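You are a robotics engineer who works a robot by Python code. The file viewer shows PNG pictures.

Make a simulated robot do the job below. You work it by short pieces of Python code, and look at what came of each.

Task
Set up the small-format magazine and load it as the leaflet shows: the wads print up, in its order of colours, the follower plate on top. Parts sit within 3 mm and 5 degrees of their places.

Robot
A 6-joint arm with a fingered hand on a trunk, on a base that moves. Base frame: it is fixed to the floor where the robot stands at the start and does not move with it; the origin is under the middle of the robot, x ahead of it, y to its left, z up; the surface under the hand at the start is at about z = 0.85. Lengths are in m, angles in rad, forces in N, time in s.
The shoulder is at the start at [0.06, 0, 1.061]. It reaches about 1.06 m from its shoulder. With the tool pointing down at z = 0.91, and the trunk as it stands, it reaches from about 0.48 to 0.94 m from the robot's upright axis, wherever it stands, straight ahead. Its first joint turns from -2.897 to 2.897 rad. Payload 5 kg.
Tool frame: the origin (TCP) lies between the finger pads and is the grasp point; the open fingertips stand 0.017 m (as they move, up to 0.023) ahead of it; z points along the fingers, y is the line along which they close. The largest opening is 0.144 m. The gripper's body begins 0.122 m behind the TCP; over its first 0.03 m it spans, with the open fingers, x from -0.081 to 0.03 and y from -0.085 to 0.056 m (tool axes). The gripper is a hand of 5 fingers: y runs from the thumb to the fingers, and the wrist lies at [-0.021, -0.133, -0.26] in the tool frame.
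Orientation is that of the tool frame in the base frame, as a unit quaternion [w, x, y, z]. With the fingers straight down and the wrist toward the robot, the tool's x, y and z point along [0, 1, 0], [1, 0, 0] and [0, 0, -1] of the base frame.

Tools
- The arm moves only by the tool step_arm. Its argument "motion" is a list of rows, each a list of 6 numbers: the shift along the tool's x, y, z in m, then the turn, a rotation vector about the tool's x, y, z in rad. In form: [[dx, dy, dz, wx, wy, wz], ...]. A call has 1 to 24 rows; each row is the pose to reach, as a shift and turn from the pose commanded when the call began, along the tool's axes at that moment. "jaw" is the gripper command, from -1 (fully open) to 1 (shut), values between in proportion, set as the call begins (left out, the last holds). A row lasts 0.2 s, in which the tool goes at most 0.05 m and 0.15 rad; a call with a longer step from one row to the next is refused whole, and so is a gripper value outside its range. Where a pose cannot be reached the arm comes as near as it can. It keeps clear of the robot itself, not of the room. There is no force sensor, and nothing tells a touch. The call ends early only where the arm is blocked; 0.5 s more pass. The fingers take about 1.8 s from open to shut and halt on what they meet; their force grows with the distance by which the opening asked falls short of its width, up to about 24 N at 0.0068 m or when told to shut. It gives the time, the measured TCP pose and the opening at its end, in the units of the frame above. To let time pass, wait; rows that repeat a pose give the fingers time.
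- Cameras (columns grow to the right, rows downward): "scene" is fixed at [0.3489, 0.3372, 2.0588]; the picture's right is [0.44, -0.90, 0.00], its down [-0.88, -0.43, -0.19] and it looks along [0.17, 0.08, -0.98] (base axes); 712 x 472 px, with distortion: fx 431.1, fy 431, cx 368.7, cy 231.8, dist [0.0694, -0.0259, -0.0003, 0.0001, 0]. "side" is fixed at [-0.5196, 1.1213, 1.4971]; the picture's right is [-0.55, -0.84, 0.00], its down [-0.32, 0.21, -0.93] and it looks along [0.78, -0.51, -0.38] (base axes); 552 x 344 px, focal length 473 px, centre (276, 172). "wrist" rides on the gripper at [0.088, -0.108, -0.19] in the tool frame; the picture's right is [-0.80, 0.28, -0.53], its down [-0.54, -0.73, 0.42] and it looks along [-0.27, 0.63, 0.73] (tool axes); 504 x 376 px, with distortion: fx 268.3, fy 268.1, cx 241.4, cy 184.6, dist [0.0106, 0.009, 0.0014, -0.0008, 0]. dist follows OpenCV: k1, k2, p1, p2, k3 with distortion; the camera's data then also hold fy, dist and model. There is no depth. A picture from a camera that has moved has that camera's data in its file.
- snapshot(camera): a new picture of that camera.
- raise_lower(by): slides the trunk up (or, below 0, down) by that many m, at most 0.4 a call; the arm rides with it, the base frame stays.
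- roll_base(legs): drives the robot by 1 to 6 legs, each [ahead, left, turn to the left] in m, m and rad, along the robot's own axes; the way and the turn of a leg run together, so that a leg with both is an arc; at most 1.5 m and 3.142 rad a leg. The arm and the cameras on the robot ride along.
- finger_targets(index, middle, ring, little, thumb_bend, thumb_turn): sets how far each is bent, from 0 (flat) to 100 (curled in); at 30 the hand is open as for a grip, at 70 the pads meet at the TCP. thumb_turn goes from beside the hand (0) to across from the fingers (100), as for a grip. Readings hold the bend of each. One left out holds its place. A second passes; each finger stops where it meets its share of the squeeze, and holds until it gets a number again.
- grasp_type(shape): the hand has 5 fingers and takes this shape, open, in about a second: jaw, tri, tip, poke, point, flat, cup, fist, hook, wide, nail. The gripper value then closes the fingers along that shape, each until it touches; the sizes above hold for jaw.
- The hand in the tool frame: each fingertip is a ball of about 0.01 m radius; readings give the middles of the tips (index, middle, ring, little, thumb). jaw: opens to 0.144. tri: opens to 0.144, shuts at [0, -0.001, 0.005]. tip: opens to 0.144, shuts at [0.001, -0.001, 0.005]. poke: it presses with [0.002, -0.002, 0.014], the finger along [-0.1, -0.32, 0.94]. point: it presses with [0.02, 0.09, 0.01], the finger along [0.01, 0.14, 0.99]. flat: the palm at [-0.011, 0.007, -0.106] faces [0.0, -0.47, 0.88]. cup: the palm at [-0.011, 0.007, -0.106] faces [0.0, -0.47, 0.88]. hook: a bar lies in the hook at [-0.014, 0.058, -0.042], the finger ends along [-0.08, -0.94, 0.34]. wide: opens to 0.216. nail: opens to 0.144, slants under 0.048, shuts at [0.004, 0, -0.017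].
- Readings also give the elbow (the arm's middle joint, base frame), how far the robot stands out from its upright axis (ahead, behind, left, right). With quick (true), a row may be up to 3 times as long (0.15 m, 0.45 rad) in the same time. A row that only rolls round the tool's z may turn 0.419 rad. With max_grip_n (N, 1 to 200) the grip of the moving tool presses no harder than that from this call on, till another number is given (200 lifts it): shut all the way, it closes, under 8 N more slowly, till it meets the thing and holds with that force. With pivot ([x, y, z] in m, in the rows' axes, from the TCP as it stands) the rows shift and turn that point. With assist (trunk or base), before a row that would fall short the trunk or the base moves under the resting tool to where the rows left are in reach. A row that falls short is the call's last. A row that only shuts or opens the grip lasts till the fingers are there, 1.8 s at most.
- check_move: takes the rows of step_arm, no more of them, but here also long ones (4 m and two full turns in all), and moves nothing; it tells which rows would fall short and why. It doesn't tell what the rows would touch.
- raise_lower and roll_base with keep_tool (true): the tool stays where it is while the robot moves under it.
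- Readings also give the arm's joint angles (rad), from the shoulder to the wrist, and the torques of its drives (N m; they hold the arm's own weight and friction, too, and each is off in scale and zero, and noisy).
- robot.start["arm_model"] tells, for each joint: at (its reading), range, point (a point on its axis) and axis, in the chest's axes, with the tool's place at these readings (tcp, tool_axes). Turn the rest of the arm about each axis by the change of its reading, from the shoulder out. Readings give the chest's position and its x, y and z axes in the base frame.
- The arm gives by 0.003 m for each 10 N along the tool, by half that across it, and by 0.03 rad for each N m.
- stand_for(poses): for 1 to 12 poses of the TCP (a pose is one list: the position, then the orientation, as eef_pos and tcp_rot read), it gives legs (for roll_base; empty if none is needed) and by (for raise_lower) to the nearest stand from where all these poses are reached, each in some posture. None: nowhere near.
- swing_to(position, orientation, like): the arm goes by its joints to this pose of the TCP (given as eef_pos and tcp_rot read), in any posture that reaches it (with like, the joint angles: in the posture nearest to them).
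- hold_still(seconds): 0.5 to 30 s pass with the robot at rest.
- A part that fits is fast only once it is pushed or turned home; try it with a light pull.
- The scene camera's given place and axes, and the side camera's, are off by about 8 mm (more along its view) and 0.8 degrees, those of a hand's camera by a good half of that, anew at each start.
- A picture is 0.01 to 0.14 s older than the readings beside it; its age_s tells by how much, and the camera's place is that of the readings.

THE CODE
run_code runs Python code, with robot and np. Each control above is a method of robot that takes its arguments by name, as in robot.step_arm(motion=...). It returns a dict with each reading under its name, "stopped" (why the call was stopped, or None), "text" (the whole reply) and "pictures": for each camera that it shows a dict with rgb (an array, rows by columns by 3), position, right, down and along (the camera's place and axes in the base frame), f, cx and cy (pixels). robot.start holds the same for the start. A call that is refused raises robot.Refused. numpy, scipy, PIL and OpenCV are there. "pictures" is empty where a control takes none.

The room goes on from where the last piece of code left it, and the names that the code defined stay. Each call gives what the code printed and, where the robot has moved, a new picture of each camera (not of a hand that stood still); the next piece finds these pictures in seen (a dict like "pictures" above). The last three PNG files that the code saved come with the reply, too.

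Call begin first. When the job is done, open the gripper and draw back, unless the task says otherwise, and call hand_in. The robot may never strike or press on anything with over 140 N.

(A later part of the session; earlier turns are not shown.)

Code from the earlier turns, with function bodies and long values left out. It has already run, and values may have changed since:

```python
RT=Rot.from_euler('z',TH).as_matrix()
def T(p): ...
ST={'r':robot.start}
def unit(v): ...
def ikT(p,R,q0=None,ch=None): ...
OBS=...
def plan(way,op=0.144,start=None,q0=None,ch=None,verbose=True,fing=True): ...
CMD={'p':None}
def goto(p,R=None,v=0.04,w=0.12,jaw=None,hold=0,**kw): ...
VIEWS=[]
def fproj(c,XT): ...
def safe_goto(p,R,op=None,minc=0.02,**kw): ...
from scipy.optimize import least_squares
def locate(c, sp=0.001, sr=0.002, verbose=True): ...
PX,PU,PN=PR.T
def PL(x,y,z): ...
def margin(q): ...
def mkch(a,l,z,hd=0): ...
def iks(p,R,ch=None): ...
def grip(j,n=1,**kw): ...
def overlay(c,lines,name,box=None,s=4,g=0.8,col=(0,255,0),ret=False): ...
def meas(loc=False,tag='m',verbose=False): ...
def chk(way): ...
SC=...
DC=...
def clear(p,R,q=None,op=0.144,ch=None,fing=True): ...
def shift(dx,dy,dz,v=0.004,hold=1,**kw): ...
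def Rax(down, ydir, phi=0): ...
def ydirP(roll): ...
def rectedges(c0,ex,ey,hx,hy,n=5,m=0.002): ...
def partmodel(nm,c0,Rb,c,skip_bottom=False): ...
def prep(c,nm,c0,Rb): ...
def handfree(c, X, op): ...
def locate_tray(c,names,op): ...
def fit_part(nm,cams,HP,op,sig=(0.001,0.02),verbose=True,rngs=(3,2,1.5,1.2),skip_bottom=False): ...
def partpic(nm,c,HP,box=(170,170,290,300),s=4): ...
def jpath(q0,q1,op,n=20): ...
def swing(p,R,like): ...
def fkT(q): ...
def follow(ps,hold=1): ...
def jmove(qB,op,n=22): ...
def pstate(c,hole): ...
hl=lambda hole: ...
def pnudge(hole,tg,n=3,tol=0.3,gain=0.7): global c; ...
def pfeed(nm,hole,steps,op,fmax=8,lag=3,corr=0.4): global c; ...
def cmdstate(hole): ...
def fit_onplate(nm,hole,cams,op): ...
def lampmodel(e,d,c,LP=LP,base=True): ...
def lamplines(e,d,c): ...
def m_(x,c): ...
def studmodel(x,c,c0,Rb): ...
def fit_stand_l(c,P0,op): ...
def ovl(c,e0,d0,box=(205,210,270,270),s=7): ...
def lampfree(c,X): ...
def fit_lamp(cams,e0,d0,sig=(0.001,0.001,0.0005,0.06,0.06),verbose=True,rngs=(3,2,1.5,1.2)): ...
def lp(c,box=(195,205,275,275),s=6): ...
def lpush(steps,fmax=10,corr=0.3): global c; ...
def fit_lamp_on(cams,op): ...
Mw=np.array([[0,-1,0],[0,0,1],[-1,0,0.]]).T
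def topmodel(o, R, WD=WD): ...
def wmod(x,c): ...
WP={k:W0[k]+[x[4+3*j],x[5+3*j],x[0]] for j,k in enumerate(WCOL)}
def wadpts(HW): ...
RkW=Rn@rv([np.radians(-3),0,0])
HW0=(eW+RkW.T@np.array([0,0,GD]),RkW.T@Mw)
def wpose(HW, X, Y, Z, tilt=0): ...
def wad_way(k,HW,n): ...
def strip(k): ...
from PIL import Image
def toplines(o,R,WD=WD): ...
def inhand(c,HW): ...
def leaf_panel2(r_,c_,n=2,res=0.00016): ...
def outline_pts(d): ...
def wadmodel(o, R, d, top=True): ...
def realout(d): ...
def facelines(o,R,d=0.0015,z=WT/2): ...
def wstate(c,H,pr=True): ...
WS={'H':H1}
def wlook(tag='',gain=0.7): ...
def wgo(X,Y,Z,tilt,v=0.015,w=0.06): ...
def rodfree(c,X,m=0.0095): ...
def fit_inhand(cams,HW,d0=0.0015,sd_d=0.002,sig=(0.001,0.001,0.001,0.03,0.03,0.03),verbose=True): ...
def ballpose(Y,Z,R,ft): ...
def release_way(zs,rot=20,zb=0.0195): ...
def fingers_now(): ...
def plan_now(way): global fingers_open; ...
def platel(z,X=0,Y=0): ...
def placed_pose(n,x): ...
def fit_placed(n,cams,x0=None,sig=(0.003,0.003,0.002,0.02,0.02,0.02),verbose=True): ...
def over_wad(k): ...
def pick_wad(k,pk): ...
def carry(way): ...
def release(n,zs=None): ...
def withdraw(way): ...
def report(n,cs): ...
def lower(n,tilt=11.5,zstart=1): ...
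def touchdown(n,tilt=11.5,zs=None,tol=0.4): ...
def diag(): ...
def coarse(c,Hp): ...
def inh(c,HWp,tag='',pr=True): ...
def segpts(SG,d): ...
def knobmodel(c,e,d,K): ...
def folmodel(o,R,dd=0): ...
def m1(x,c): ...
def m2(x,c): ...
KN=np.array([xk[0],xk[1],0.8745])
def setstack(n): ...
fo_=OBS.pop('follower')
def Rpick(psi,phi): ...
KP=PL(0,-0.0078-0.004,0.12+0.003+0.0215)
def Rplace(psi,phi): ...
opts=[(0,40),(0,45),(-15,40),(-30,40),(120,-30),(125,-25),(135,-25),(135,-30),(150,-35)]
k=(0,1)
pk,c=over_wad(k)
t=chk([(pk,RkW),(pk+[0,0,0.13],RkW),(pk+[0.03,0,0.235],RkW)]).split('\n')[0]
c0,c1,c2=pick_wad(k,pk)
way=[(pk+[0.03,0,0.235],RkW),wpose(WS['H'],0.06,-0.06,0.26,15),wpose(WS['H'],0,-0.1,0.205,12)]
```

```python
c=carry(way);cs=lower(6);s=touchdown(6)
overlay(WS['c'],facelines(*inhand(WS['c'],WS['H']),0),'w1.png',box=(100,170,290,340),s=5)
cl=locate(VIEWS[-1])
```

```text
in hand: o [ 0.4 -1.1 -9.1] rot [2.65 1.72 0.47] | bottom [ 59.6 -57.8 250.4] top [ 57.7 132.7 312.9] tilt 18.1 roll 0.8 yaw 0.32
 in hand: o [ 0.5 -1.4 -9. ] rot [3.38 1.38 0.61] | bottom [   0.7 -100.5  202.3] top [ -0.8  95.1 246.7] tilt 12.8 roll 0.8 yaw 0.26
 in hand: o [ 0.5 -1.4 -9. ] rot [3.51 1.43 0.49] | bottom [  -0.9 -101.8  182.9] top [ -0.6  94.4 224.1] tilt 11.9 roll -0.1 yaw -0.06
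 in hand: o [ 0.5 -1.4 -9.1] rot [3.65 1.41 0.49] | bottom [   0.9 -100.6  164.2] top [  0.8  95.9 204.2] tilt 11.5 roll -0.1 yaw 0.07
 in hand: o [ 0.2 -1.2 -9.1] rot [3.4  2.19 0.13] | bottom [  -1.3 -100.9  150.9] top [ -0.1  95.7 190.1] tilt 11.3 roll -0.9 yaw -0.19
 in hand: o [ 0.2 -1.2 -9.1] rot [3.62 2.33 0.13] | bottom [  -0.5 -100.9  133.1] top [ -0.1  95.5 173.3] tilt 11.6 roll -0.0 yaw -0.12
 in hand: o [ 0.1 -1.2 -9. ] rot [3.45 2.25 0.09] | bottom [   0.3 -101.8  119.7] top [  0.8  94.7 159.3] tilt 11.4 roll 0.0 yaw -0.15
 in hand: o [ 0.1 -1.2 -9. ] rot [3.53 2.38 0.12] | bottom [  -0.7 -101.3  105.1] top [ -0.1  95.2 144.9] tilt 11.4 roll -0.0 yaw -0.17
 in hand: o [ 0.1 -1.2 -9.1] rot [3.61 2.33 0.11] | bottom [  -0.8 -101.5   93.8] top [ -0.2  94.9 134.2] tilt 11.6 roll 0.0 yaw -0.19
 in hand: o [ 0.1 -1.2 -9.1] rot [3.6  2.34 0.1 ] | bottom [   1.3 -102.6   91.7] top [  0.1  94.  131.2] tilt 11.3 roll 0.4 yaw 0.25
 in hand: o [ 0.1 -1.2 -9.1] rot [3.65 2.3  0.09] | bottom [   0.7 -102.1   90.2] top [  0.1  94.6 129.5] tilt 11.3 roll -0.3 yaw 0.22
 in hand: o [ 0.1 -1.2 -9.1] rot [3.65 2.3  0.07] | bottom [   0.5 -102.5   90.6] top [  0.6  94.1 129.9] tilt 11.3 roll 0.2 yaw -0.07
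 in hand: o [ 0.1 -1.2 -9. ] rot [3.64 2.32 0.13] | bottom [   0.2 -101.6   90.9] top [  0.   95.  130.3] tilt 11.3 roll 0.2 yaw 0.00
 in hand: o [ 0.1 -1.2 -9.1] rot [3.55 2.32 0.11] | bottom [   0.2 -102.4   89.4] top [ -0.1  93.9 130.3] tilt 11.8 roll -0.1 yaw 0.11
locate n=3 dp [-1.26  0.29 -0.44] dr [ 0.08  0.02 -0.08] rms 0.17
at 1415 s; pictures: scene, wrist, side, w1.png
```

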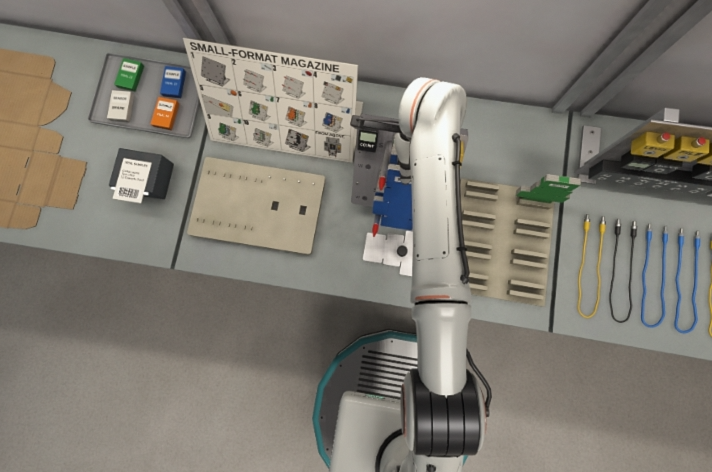

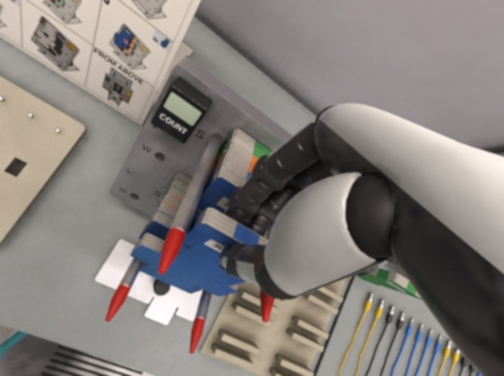

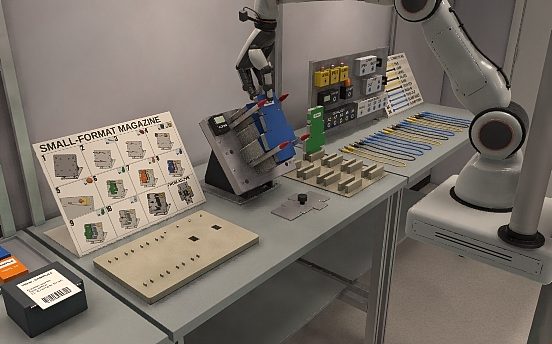

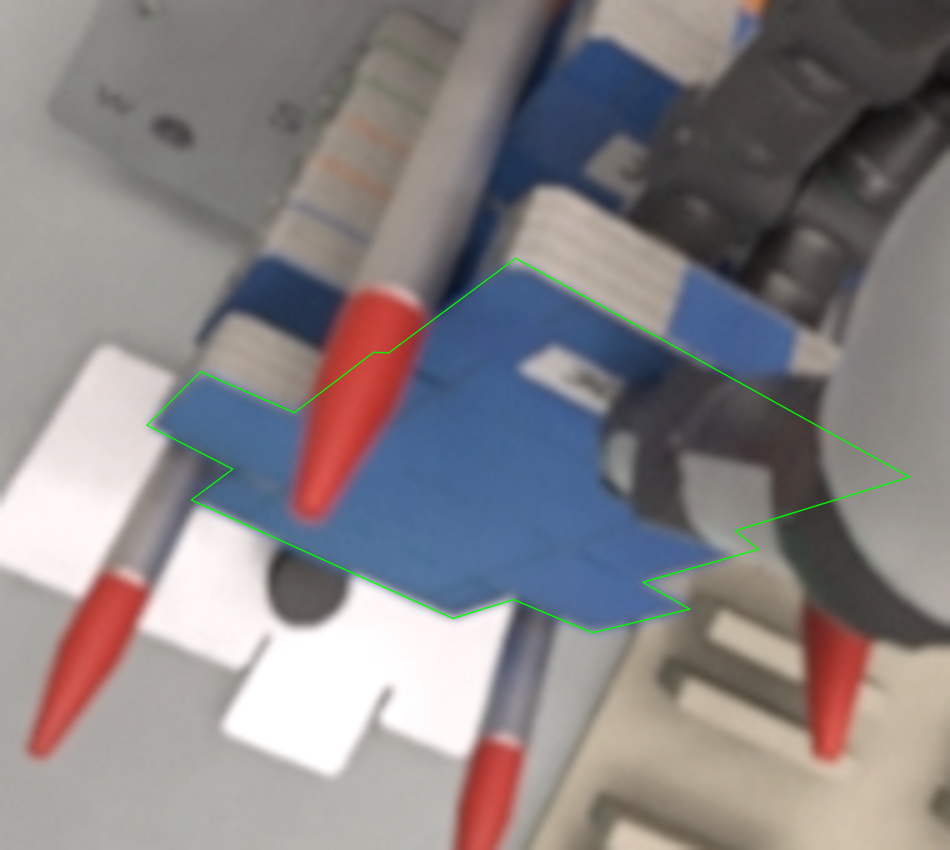

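```python
way,c=release(6);cs=withdraw(way);report(6,cs)
```

```text
balls [  0.4  81.5 119.9] [[0.0124, 0.0126, 0.0054], [-0.0128, 0.0153, 0.0052], [-0.0038, -0.0472, 0.0038]]
fit [ 0.03 -4.06 -1.02  4.83 -2.29  1.11] sd [0.12 0.25 0.31 1.78 2.85 1.4 ] n [38, 40, 38, 43] rms 0.29
wad 6 offset mm [ 0.  -4.1 -1. ] deg [ 0.28 -0.13  0.06]
at 1427 s; pictures: scene, wrist, side, w1.png, w2.png
```

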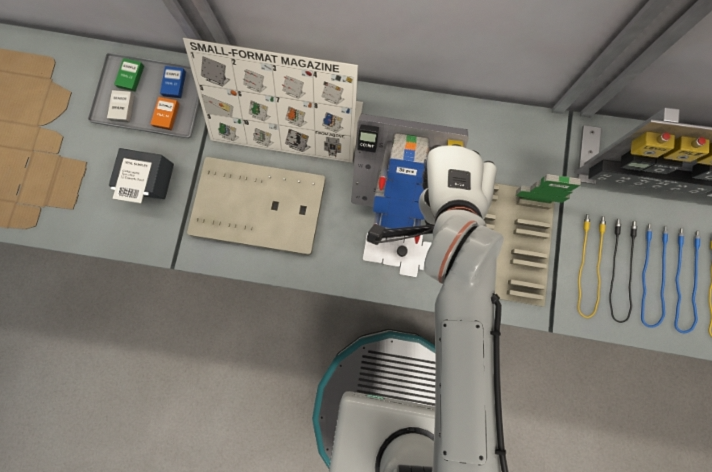

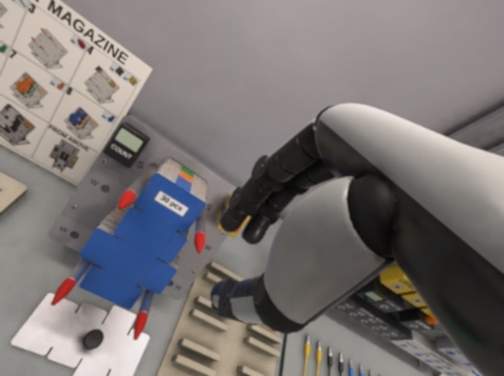

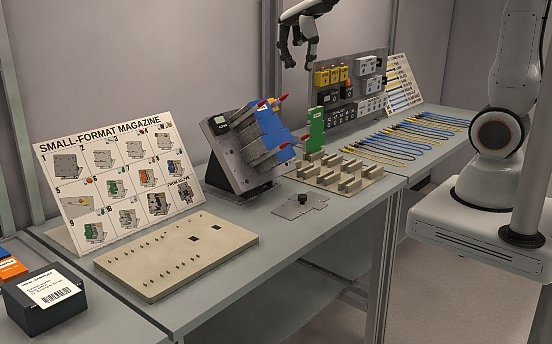

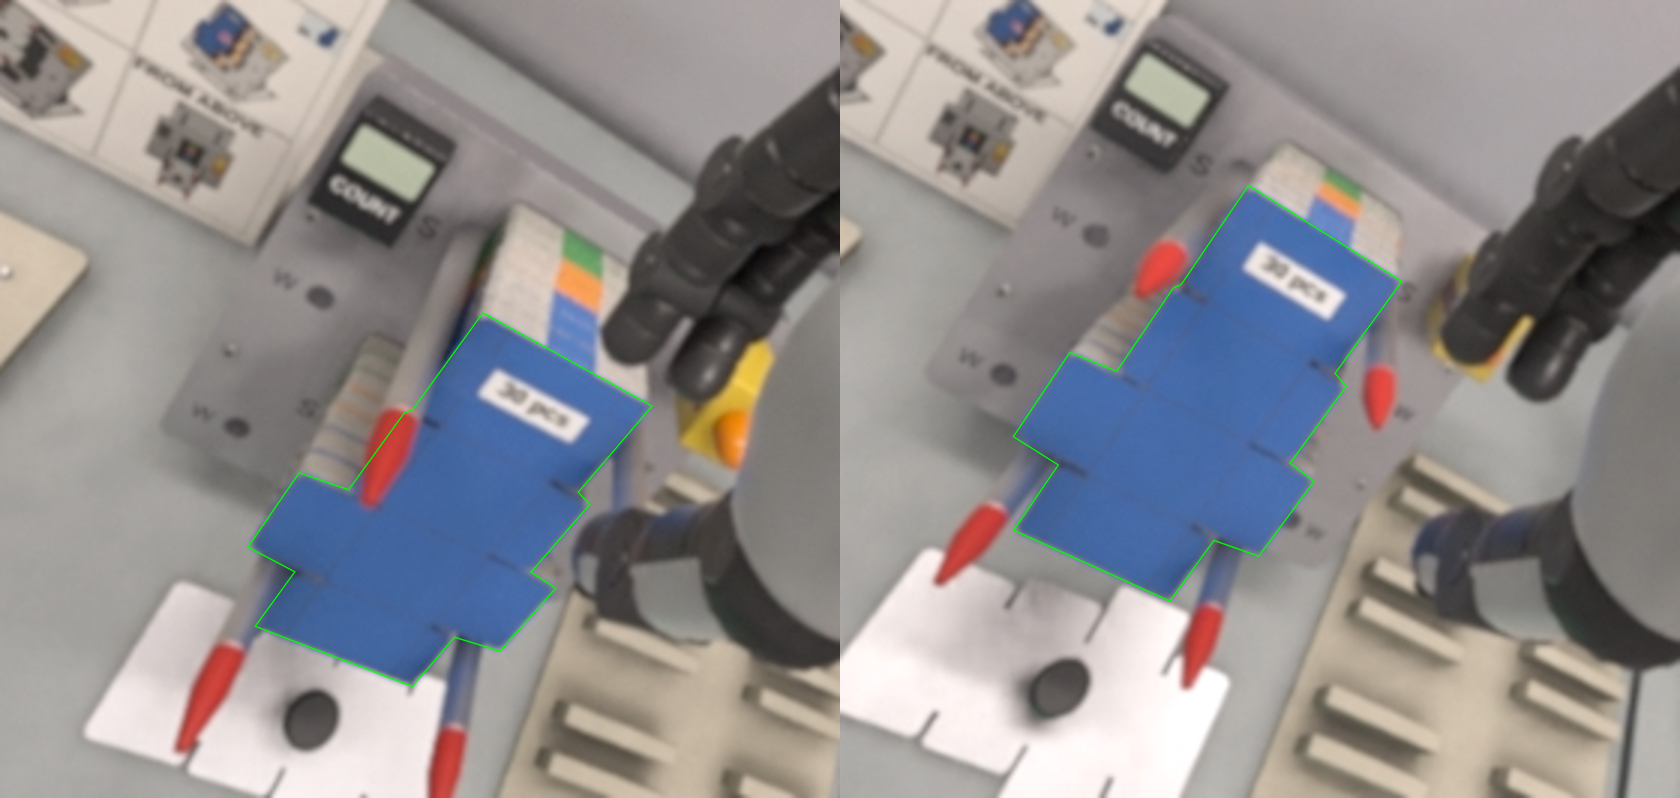

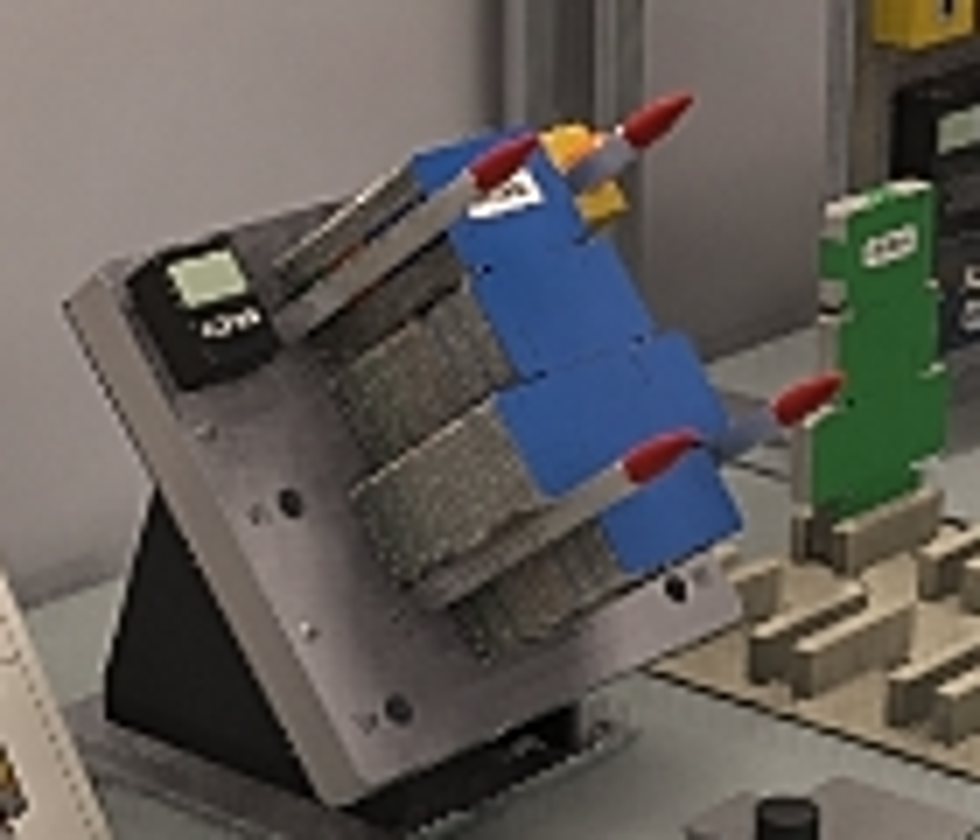

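```python
setstack(7)
k=(3,1);pk=WP[k]-RkW@HW0[0]
print(OBS['board'],OBS['wall'])
goto(np.r_[0.66,-0.034,1.24],RkW,v=0.035)
goto(np.r_[0.72,-0.17,1.13],RkW,v=0.035,hold=1)
c=meas(False)
plan([(pk+[0,0,0.06],RkW),(pk,RkW),(pk+[0,0,0.06],RkW),(pk+[-0.08,0.03,0.15],RkW)],op=0.036)
def boxlines(b):
    o,R,h=b;C=lambda s:o+R@(h*np.array(s))
    return [np.array([C([sx,sy,-1]),C([sx,sy,1])]) for sx in (-1,1) for sy in (-1,1)]+[np.array([C([-1,-1,z]),C([1,-1,z]),C([1,1,z]),C([-1,1,z]),C([-1,-1,z])]) for z in (-1,1)]
print(SC.keys() if isinstance(SC,dict) else type(SC), DC.keys() if isinstance(DC,dict) else type(DC))
overlay(c,boxlines(OBS['board']),'w1.png',s=2.5)
```

```text
(array([ 0.85, -0.55,  1.  ]), array([[1., 0., 0.],
       [0., 1., 0.],
       [0., 0., 1.]]), array([0.12, 0.27, 0.25])) (array([1.2, 0. , 1.3]), array([[1., 0., 0.],
       [0., 1., 0.],
       [0., 0., 1.]]), array([0.1, 2. , 0.6]))
ik 0.0000 dq 0.07 [ 0.46  0.55  0.    1.35  0.3   0.76 -0.96] {'board': (0.015, 7), 'w31t': (0.039, 13)}
ik 0.0000 dq 0.03 [ 0.46  0.61  0.    1.42  0.42  0.63 -1.04] {'board': (0.015, 7), 'w31t': (0.008, 13)}
ik 0.0000 dq 0.03 [ 0.46  0.55  0.    1.35  0.3   0.76 -0.96] {'board': (0.015, 7), 'w31t': (0.008, 13)}
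ik 0.0000 dq 0.05 [ 0.48  0.25  0.    1.56  0.23  0.86 -0.95] {'board': (0.019, 7), 'w31t': (0.052, 11)}
dict_keys(['position', 'right', 'down', 'along', 'f', 'cx', 'cy', 'fy', 'dist', 'model', 'age_s', 'rgb']) dict_keys(['position', 'right', 'down', 'along', 'f', 'cx', 'cy', 'age_s', 'rgb'])
at 1431 s; pictures: scene, wrist, side, w1.png
```

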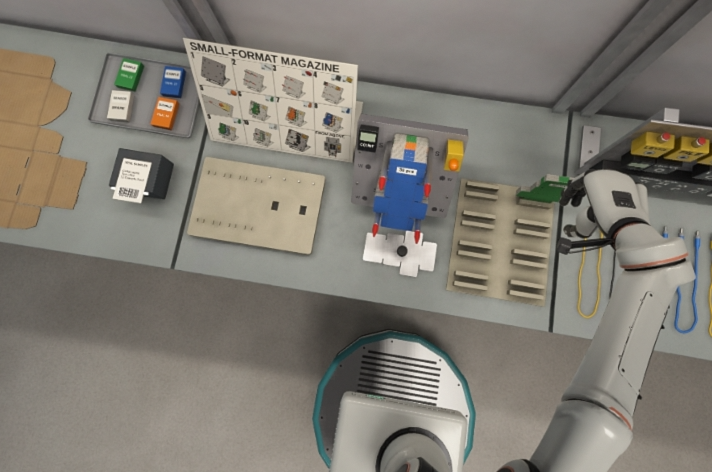

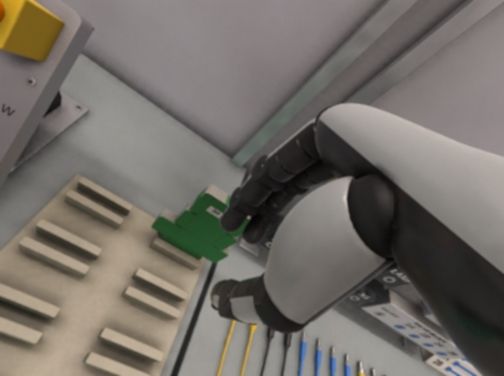

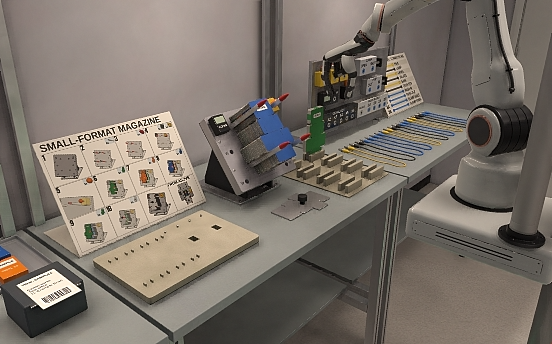

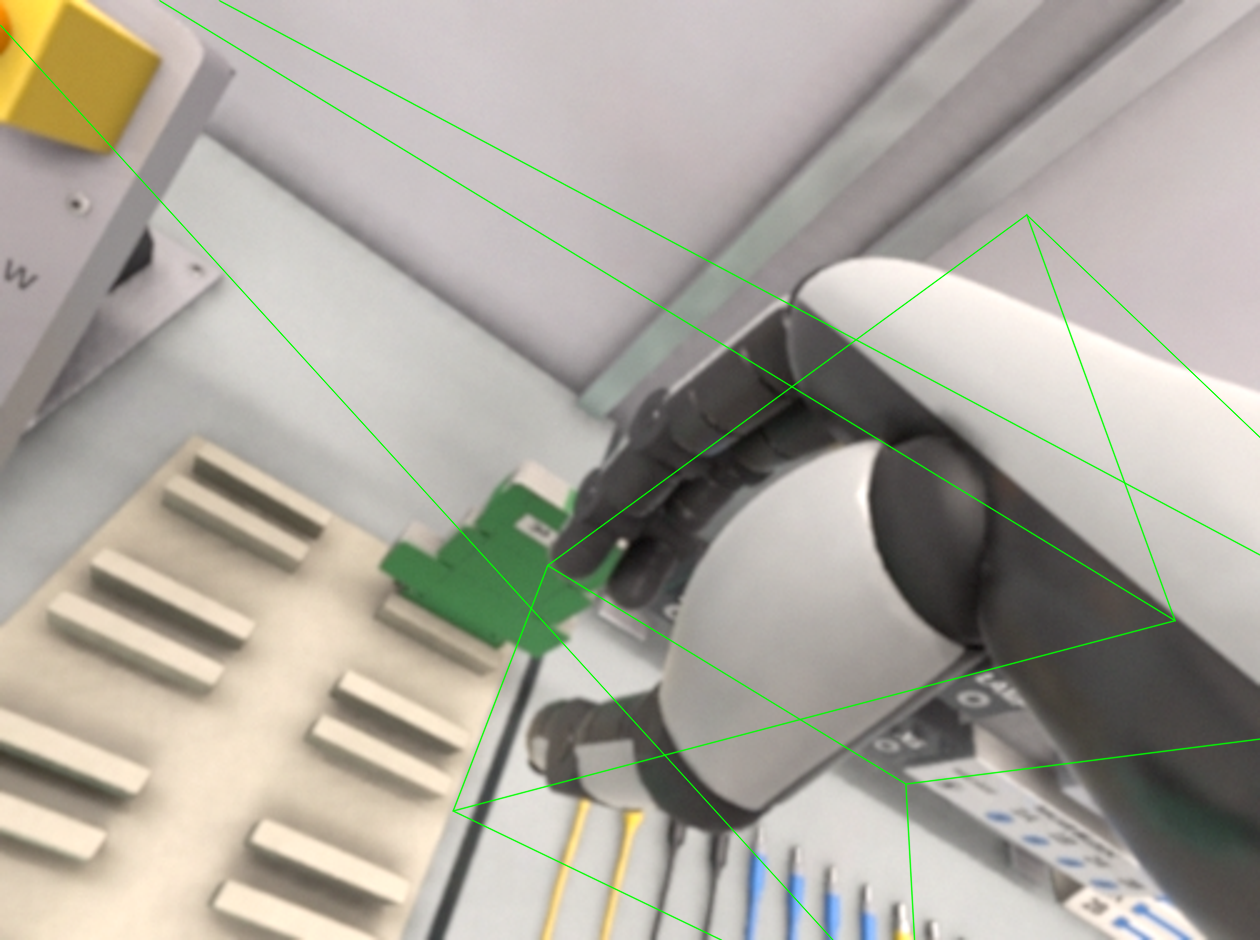

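```python
def ray(c,u,v):
    # numeric back-projection through fproj
    o=T(c['position']);d0=RT.T@np.array(c['along'],float);r_=RT.T@np.array(c['right'],float);dn=RT.T@np.array(c['down'],float)
    s=least_squares(lambda x:fproj(c,(o+d0+x[0]*r_+x[1]*dn)[None])[0]-[u,v],[0,0]);return o,unit(d0+s.x[0]*r_+s.x[1]*dn)
def tri2(rs):
    A=sum(np.eye(3)-np.outer(d,d) for o,d in rs);b=sum((np.eye(3)-np.outer(d,d))@o for o,d in rs);p=np.linalg.solve(A,b);return p,[round(float(np.linalg.norm(np.cross(p-o,d))),4) for o,d in rs]
print(fproj(SC,np.array([WP[(3,1)]])),fproj(DC,np.array([WP[(3,1)]])))
print('top corner',tri2([ray(SC,653,112),ray(DC,309,60)]))
o,d=ray(SC,581,167);print('foot',o+d*(0.86-o[2])/d[2])
print('yellow box front-left-top',tri2([ray(SC,632,141),ray(DC,321,71)]))
r=robot.snapshot(camera='scene');im=r['pictures']['scene']['rgb']
Image.fromarray(im[90:230,510:712]).resize((1212,840),Image.BICUBIC).save('w1.png')
```

```text
[[563.4422 179.5406]] [[315.3184 107.9189]]
top corner (array([ 0.9221, -0.2868,  1.2048]), [0.0009, 0.0009])
foot [ 0.9263 -0.3051  0.86  ]
yellow box front-left-top (array([ 0.8627, -0.2714,  1.1729]), [0.0088, 0.0088])
at 1431 s; pictures: w1.png
```

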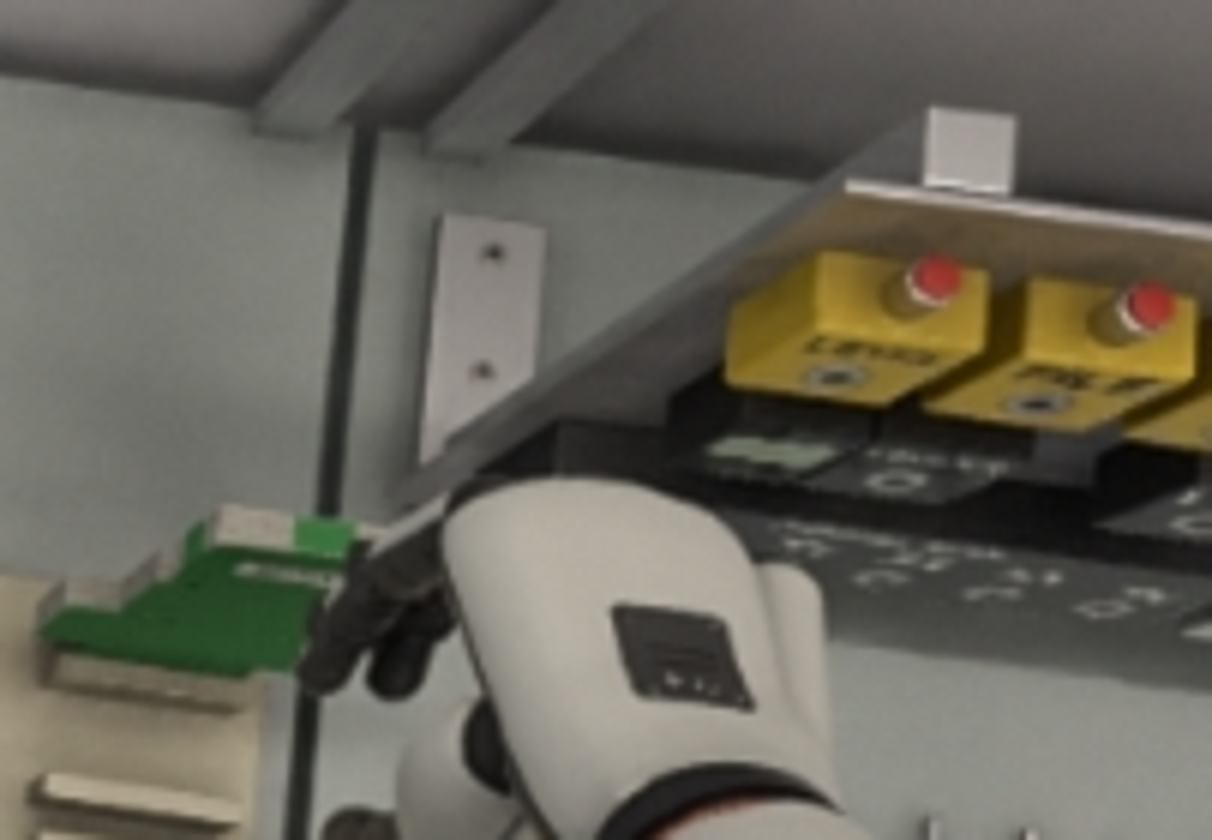

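```python
OBS['board']=(np.array([0.93,-0.56,1.0]),np.eye(3),np.array([0.06,0.275,0.22]))
grip(0.5,3,max_grip_n=200)
t=chk([(pk+[0,0,0.06],RkW),(pk,RkW),(pk+[0,0,0.13],RkW)]).split('\n')[0];print(t);assert t.startswith('every')
safe_goto(pk+[0,0,0.06],RkW,op=0.036,minc=0.015,v=0.02,hold=1)
safe_goto(pk+[0,0,0.035],RkW,op=0.036,minc=0.005,v=0.015,hold=1)
c=meas(False);print(c['tp']-CMD['p'],clear(c['tp'],c['tR'],None,0.036)['board'])
overlay(c,toplines(WP[k],Mw),'w1.png',box=(110,160,330,340),s=4)
```

```text
every row is in reach
[ 0.0006 -0.0001  0.0009] (0.035, 7)
at 1435 s; pictures: scene, wrist, side, w1.png
```

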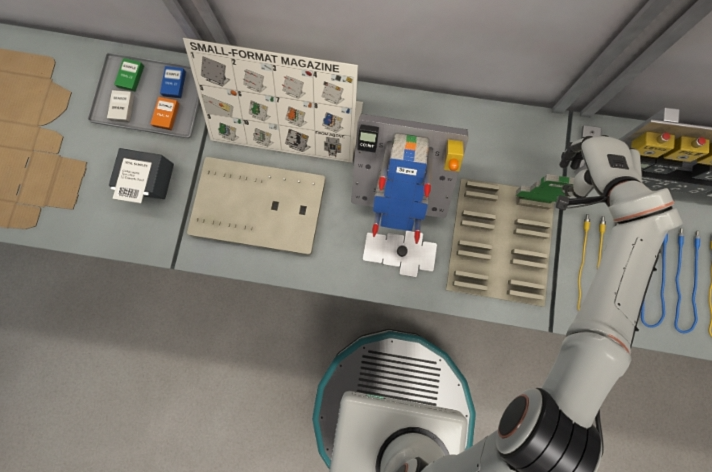

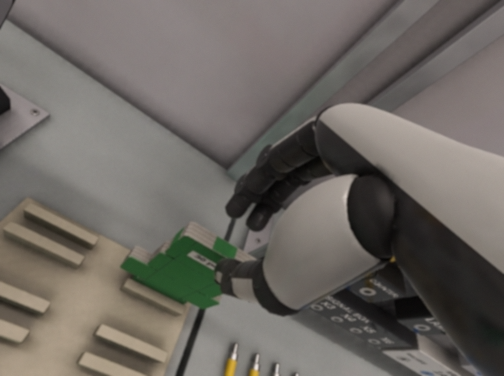

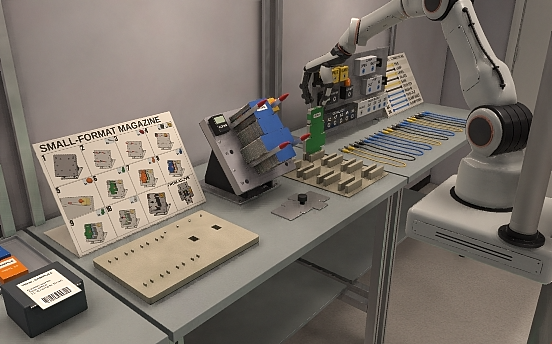

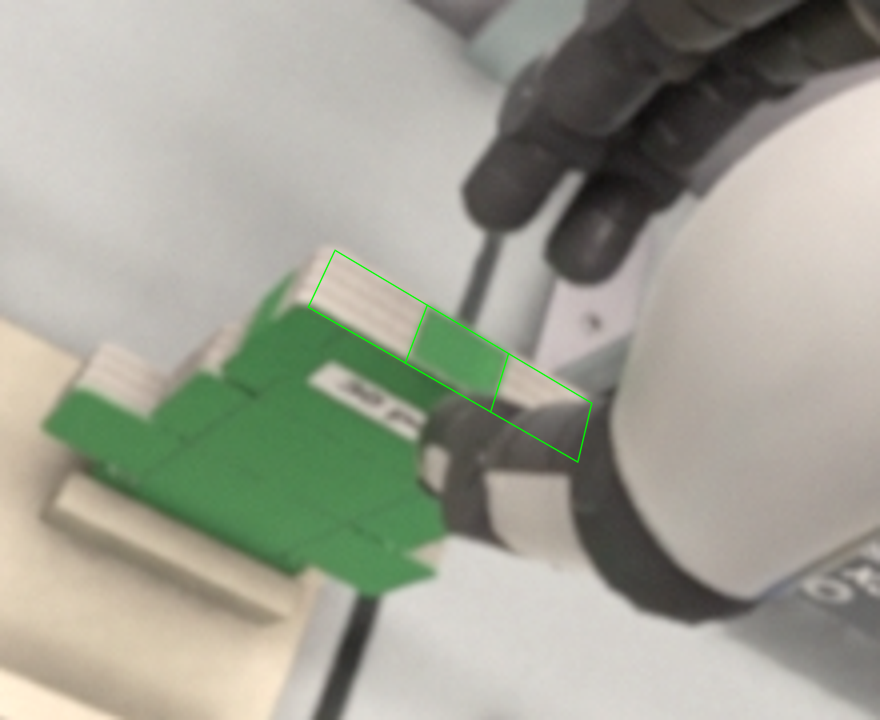

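```python
c0,c1,c2=pick_wad(k,pk)
Image.fromarray(np.hstack([overlay(c,facelines(*inhand(c,WS['H']),0),None,box=(110,185,290,320),s=5,ret=True) for c in (c1,c2)])).save('w1.png')
n=7
way=[(np.r_[0.65,-0.06,pk[2]+0.22],RkW),wpose(WS['H'],0.06,-0.06,0.26,15),wpose(WS['H'],0,-0.1,0.205,12)]
plan(way,op=0.012);print(chk(way))
```

```text
offsets [[1.3, 0.6, 0.8], [0.7, 1.7, 0.3], [1.1, 1.6, 0.0]] [ 0.21 -0.05  0.  ]
opening 0.0079 [[0.0122, 0.0109, 0.006], [-0.013, 0.0118, 0.0052], [-0.0005, -0.0191, 0.0044]]
fit [ 0.07 -0.68  2.03 12.14 22.2  16.52 -0.24] sd [0.34 0.68 0.45 1.85 3.16 2.29 0.16] n [54] rms 0.34
fit [-0.07 -0.66  2.24  0.18 -2.8   0.67 -0.18] sd [0.27 0.53 0.35 1.61 2.72 1.75 0.15] n [53, 35] rms 0.36
 in hand: o [ 0.7 -3.2 -7.7] rot [0.4  2.05 0.79] | 
ik 0.0000 dq 0.06 [ 0.37 -0.08  0.    1.78  0.08  0.94 -0.77] {}
ik 0.0000 dq 0.09 [-0.08  0.09  0.    1.38 -0.54  1.65 -0.37] {'rod_lr': (0.049, 55)}
ik 0.0000 dq 0.03 [-0.19  0.22  0.    1.39 -0.52  1.55 -0.21] {'rod_ur': (0.049, 15), 'rod_lr': (0.03, 49), 'rod_ul': (0.05, 11), 'rod_ll': (0.03, 56)}
every row is in reach
fingertips at the last pose, as now bent (base frame): [[0.566, 0.384, 1.234], [0.574, 0.359, 1.233], [0.6, 0.342, 1.331], [0.607, 0.328, 1.338], [0.543, 0.364, 1.247]]
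at 1444 s; pictures: scene, wrist, side, w1.png
```

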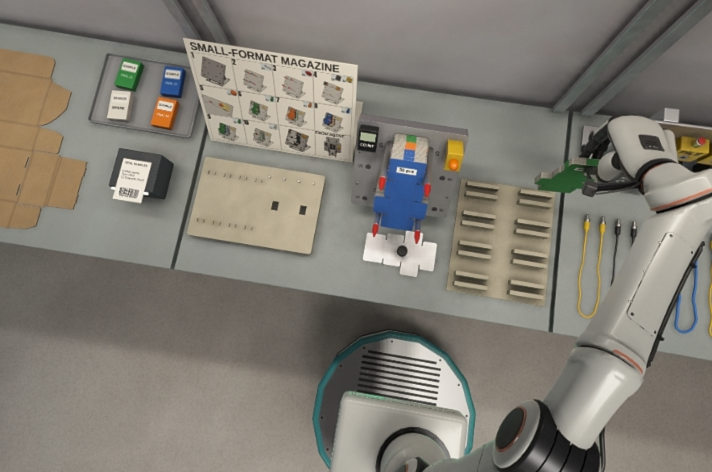

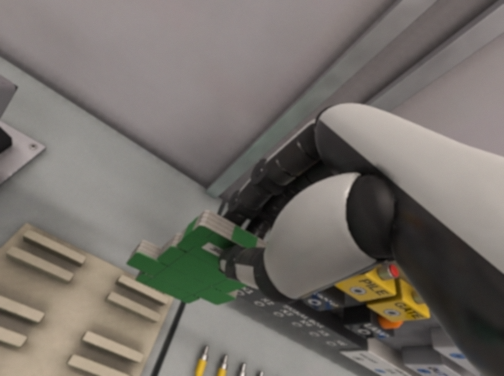

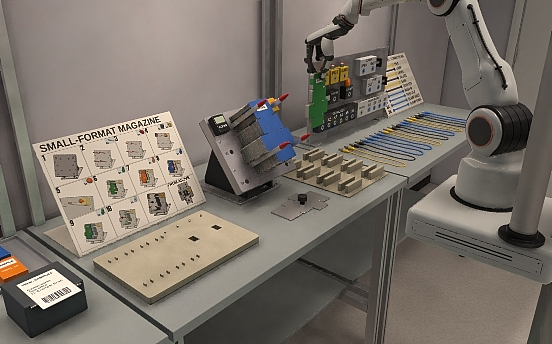

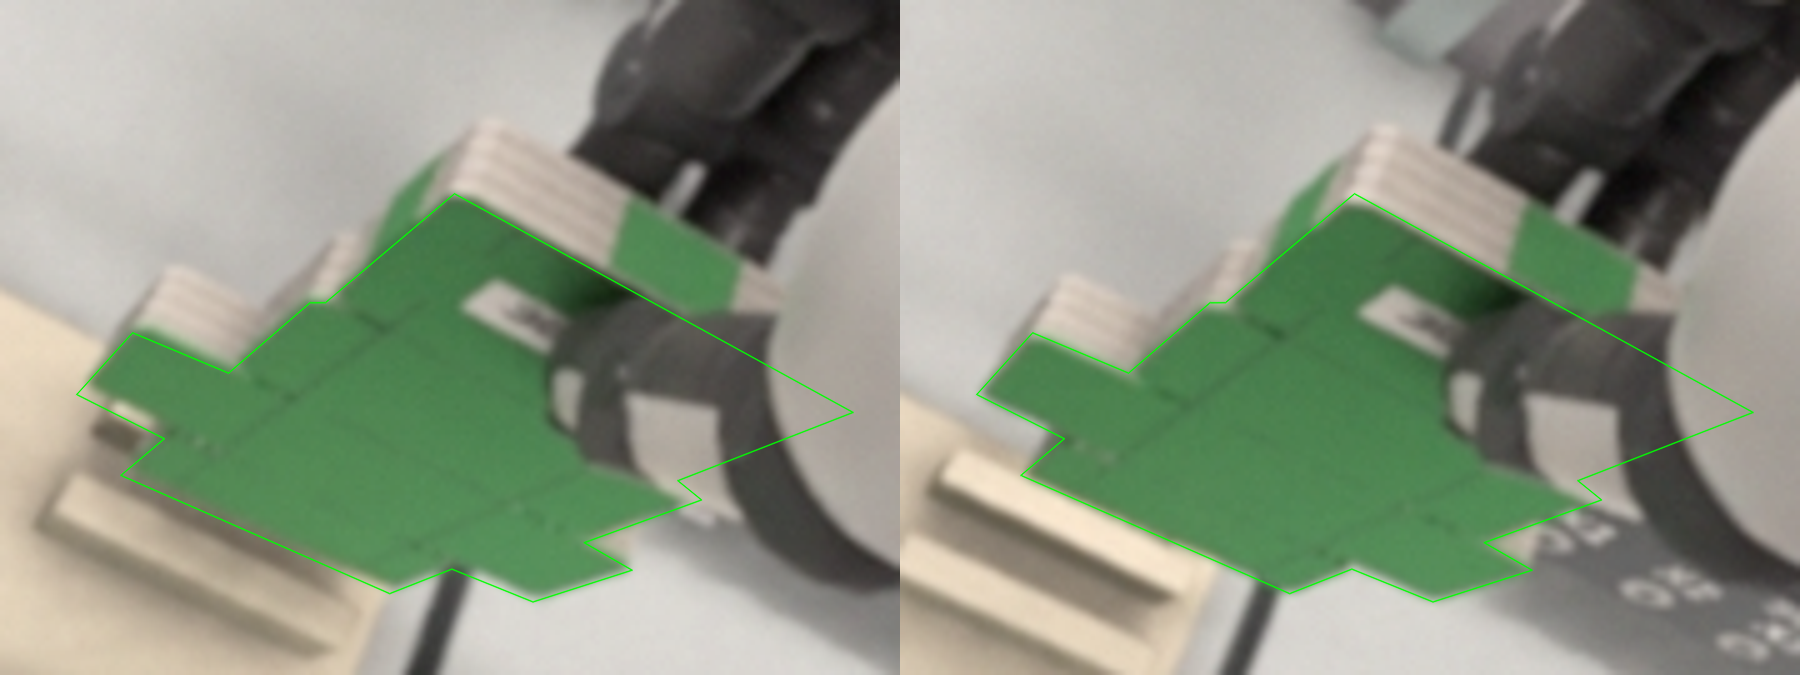

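```python
c=carry(way);cs=lower(7);s=touchdown(7)
overlay(WS['c'],facelines(*inhand(WS['c'],WS['H']),0),'w1.png',box=(100,170,290,340),s=5)
cl=locate(VIEWS[-1])
```

```text
in hand: o [ 0.8 -4.4 -7.7] rot [4.83 3.48 0.08] | bottom [ 58.1 -55.3 246.6] top [ 60.6 133.8 313.2] tilt 19.4 roll -1.6 yaw -0.19
 in hand: o [ 1.1 -4.6 -7.6] rot [5.23 2.66 0.13] | bottom [   1.  -100.   204.3] top [  0.2  95.8 247.1] tilt 12.3 roll 0.7 yaw 0.06
 in hand: o [ 1.1 -4.7 -7.6] rot [5.5  2.62 0.04] | bottom [   0.8 -101.9  183. ] top [  0.5  94.3 224.6] tilt 12.0 roll 0.1 yaw 0.05
 in hand: o [ 1.  -4.5 -7.6] rot [5.46 2.66 0.19] | bottom [   1.9 -102.3  164.5] top [  1.2  94.  204.9] tilt 11.6 roll 0.2 yaw 0.16
 in hand: o [ 0.6 -4.6 -7.8] rot [5.75 1.1  0.7 ] | bottom [   2.1 -101.5  149.1] top [  0.4  94.8 189.7] tilt 11.7 roll 1.6 yaw 0.17
 in hand: o [ 0.5 -4.6 -7.8] rot [5.71 1.02 0.57] | bottom [   0.2 -101.8  149.3] top [  0.1  94.5 190.2] tilt 11.7 roll 0.2 yaw -0.03
 in hand: o [ 0.2 -4.5 -7.8] rot [5.56 1.95 0.01] | bottom [  -1.5 -102.3  136. ] top [ -0.1  94.5 174.3] tilt 11.0 roll -0.7 yaw -0.27
 in hand: o [ 0.1 -4.5 -7.8] rot [ 5.28  1.98 -0.08] | bottom [  -0.3 -102.8  120.8] top [ -0.3  94.  159.2] tilt 11.0 roll -0.5 yaw 0.08
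 in hand: o [ 0.1 -4.4 -7.8] rot [ 5.19  2.11 -0.12] | bottom [  -0.5 -101.3  109.3] top [  0.5  95.2 149.2] tilt 11.5 roll -0.2 yaw -0.26
 in hand: o [ 0.1 -4.5 -7.8] rot [ 5.33  2.1  -0.04] | bottom [  -1.5 -101.8  104.9] top [ -0.3  94.5 145.8] tilt 11.8 roll -0.2 yaw -0.33
 in hand: o [ 0.1 -4.4 -7.8] rot [ 5.33  2.18 -0.17] | bottom [   0.2 -101.8  105.8] top [  0.   94.8 145.5] tilt 11.4 roll 0.1 yaw 0.03
 in hand: o [ 0.1 -4.4 -7.8] rot [ 5.35  2.13 -0.03] | bottom [  -0.  -102.2  105. ] top [ -1.   94.3 144.7] tilt 11.4 roll 0.3 yaw 0.22
 in hand: o [ 0.3 -4.3 -7.8] rot [5.65 2.38 0.54] | bottom [   1.7 -101.5  104. ] top [  0.1  94.8 144.7] tilt 11.7 roll -0.3 yaw 0.52
 in hand: o [ 0.3 -4.3 -7.8] rot [5.74 2.47 0.65] | bottom [   1.6 -102.2  103.8] top [  0.2  94.  144.9] tilt 11.8 roll 0.1 yaw 0.39
 in hand: o [ 0.3 -4.3 -7.8] rot [5.6  2.41 0.53] | bottom [  -0.7 -101.9  103.7] top [ -0.6  94.5 143.9] tilt 11.6 roll -0.1 yaw -0.01
 in hand: o [ 0.4 -4.4 -7.9] rot [5.89 2.43 0.62] | bottom [  -1.1 -101.3  104. ] top [ -1.1  94.9 145.4] tilt 11.9 roll -0.1 yaw 0.04
locate n=4 dp [-0.07 -0.56 -0.33] dr [-0.08 -0.02  0.03] rms 0.20
at 1461 s; pictures: scene, wrist, side, w1.png
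```

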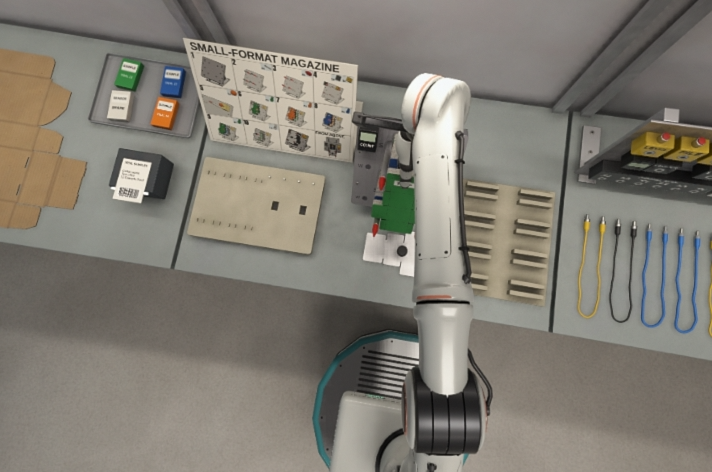

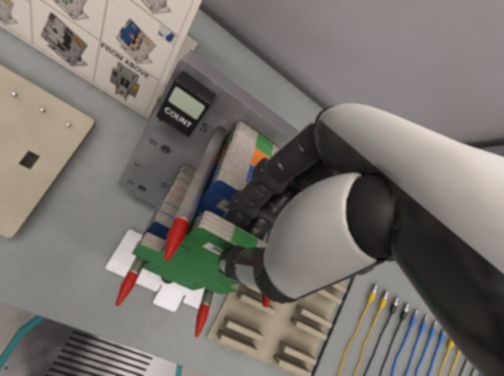

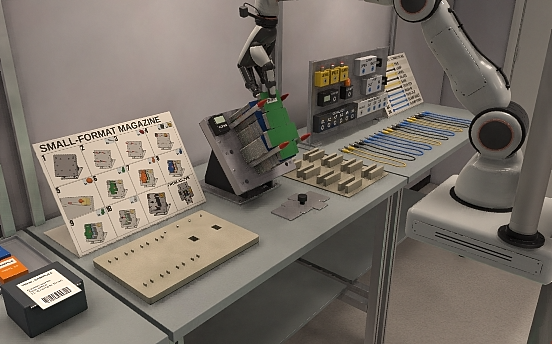

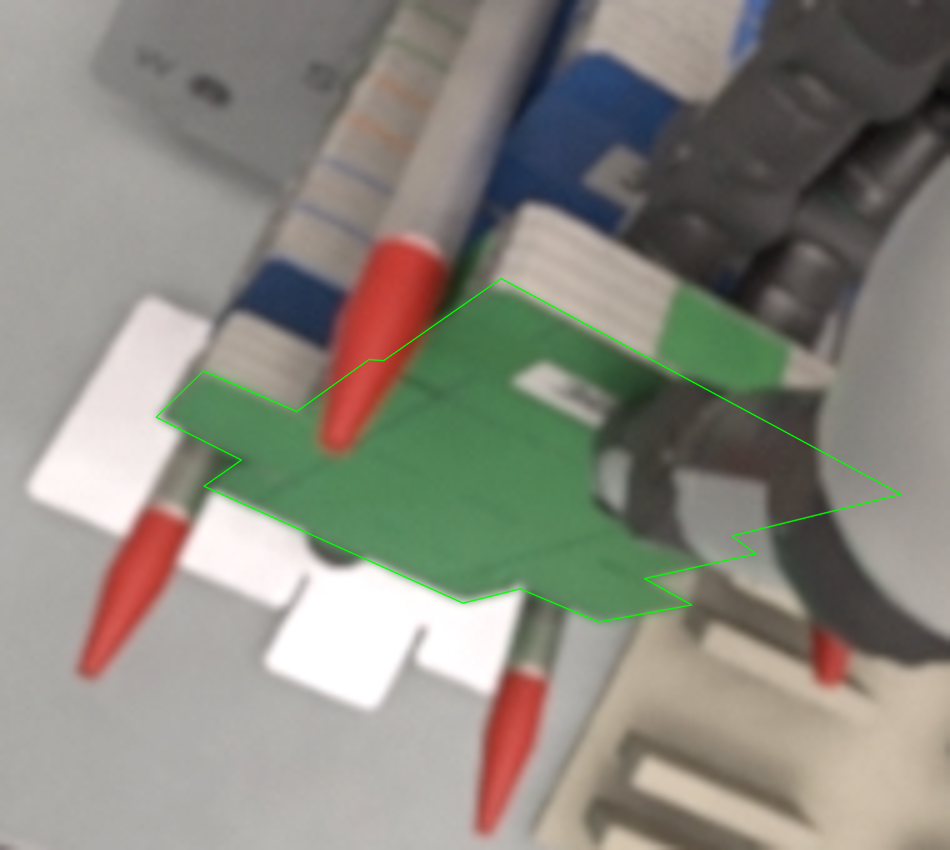

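```python
shift(0.9,0,0.9,v=0.002);c,s=wlook(gain=0)
for i in range(3):
    xm=(s[0][0]+s[1][0])/2
    if abs(xm)<0.4:break
    shift(-xm*0.8,0,0,v=0.002);c,s=wlook(gain=0)
```

```text
in hand: o [ 0.3 -4.5 -7.8] rot [6.14 2.66 0.58] | bottom [   0.3 -101.9  105.4] top [  0.1  94.4 146.5] tilt 11.8 roll -0.3 yaw 0.13
at 1462 s; pictures: scene, wrist, side
```

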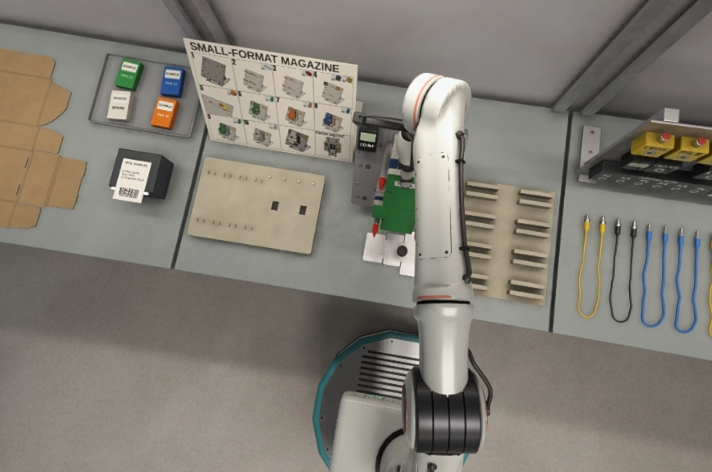

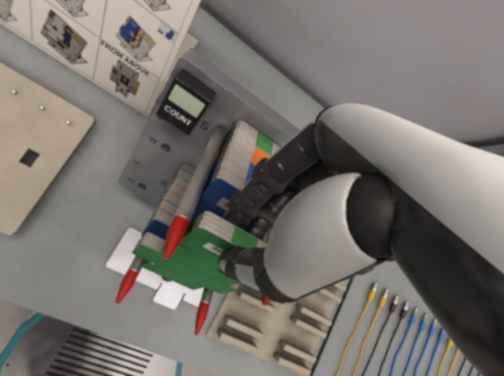

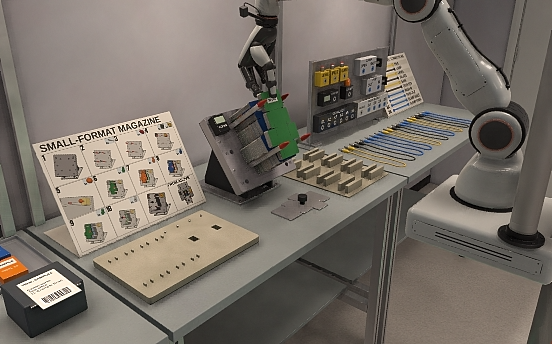

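```python
way,c=release(7);cs=withdraw(way);report(7,cs);setstack(8)
```

```text
balls [  1.1  82.8 137. ] [[0.0116, 0.0099, 0.0054], [-0.0126, 0.0115, 0.0045], [-0.0045, -0.0481, 0.0037]]
fit [ 0.21 -4.78 -1.    3.6   2.88 -0.37] sd [0.12 0.26 0.32 1.83 2.93 1.5 ] n [33, 37, 42, 45] rms 0.32
wad 7 offset mm [ 0.2 -4.8 -1. ] deg [ 0.21  0.17 -0.02]
at 1473 s; pictures: scene, wrist, side, w1.png, w2.png
```

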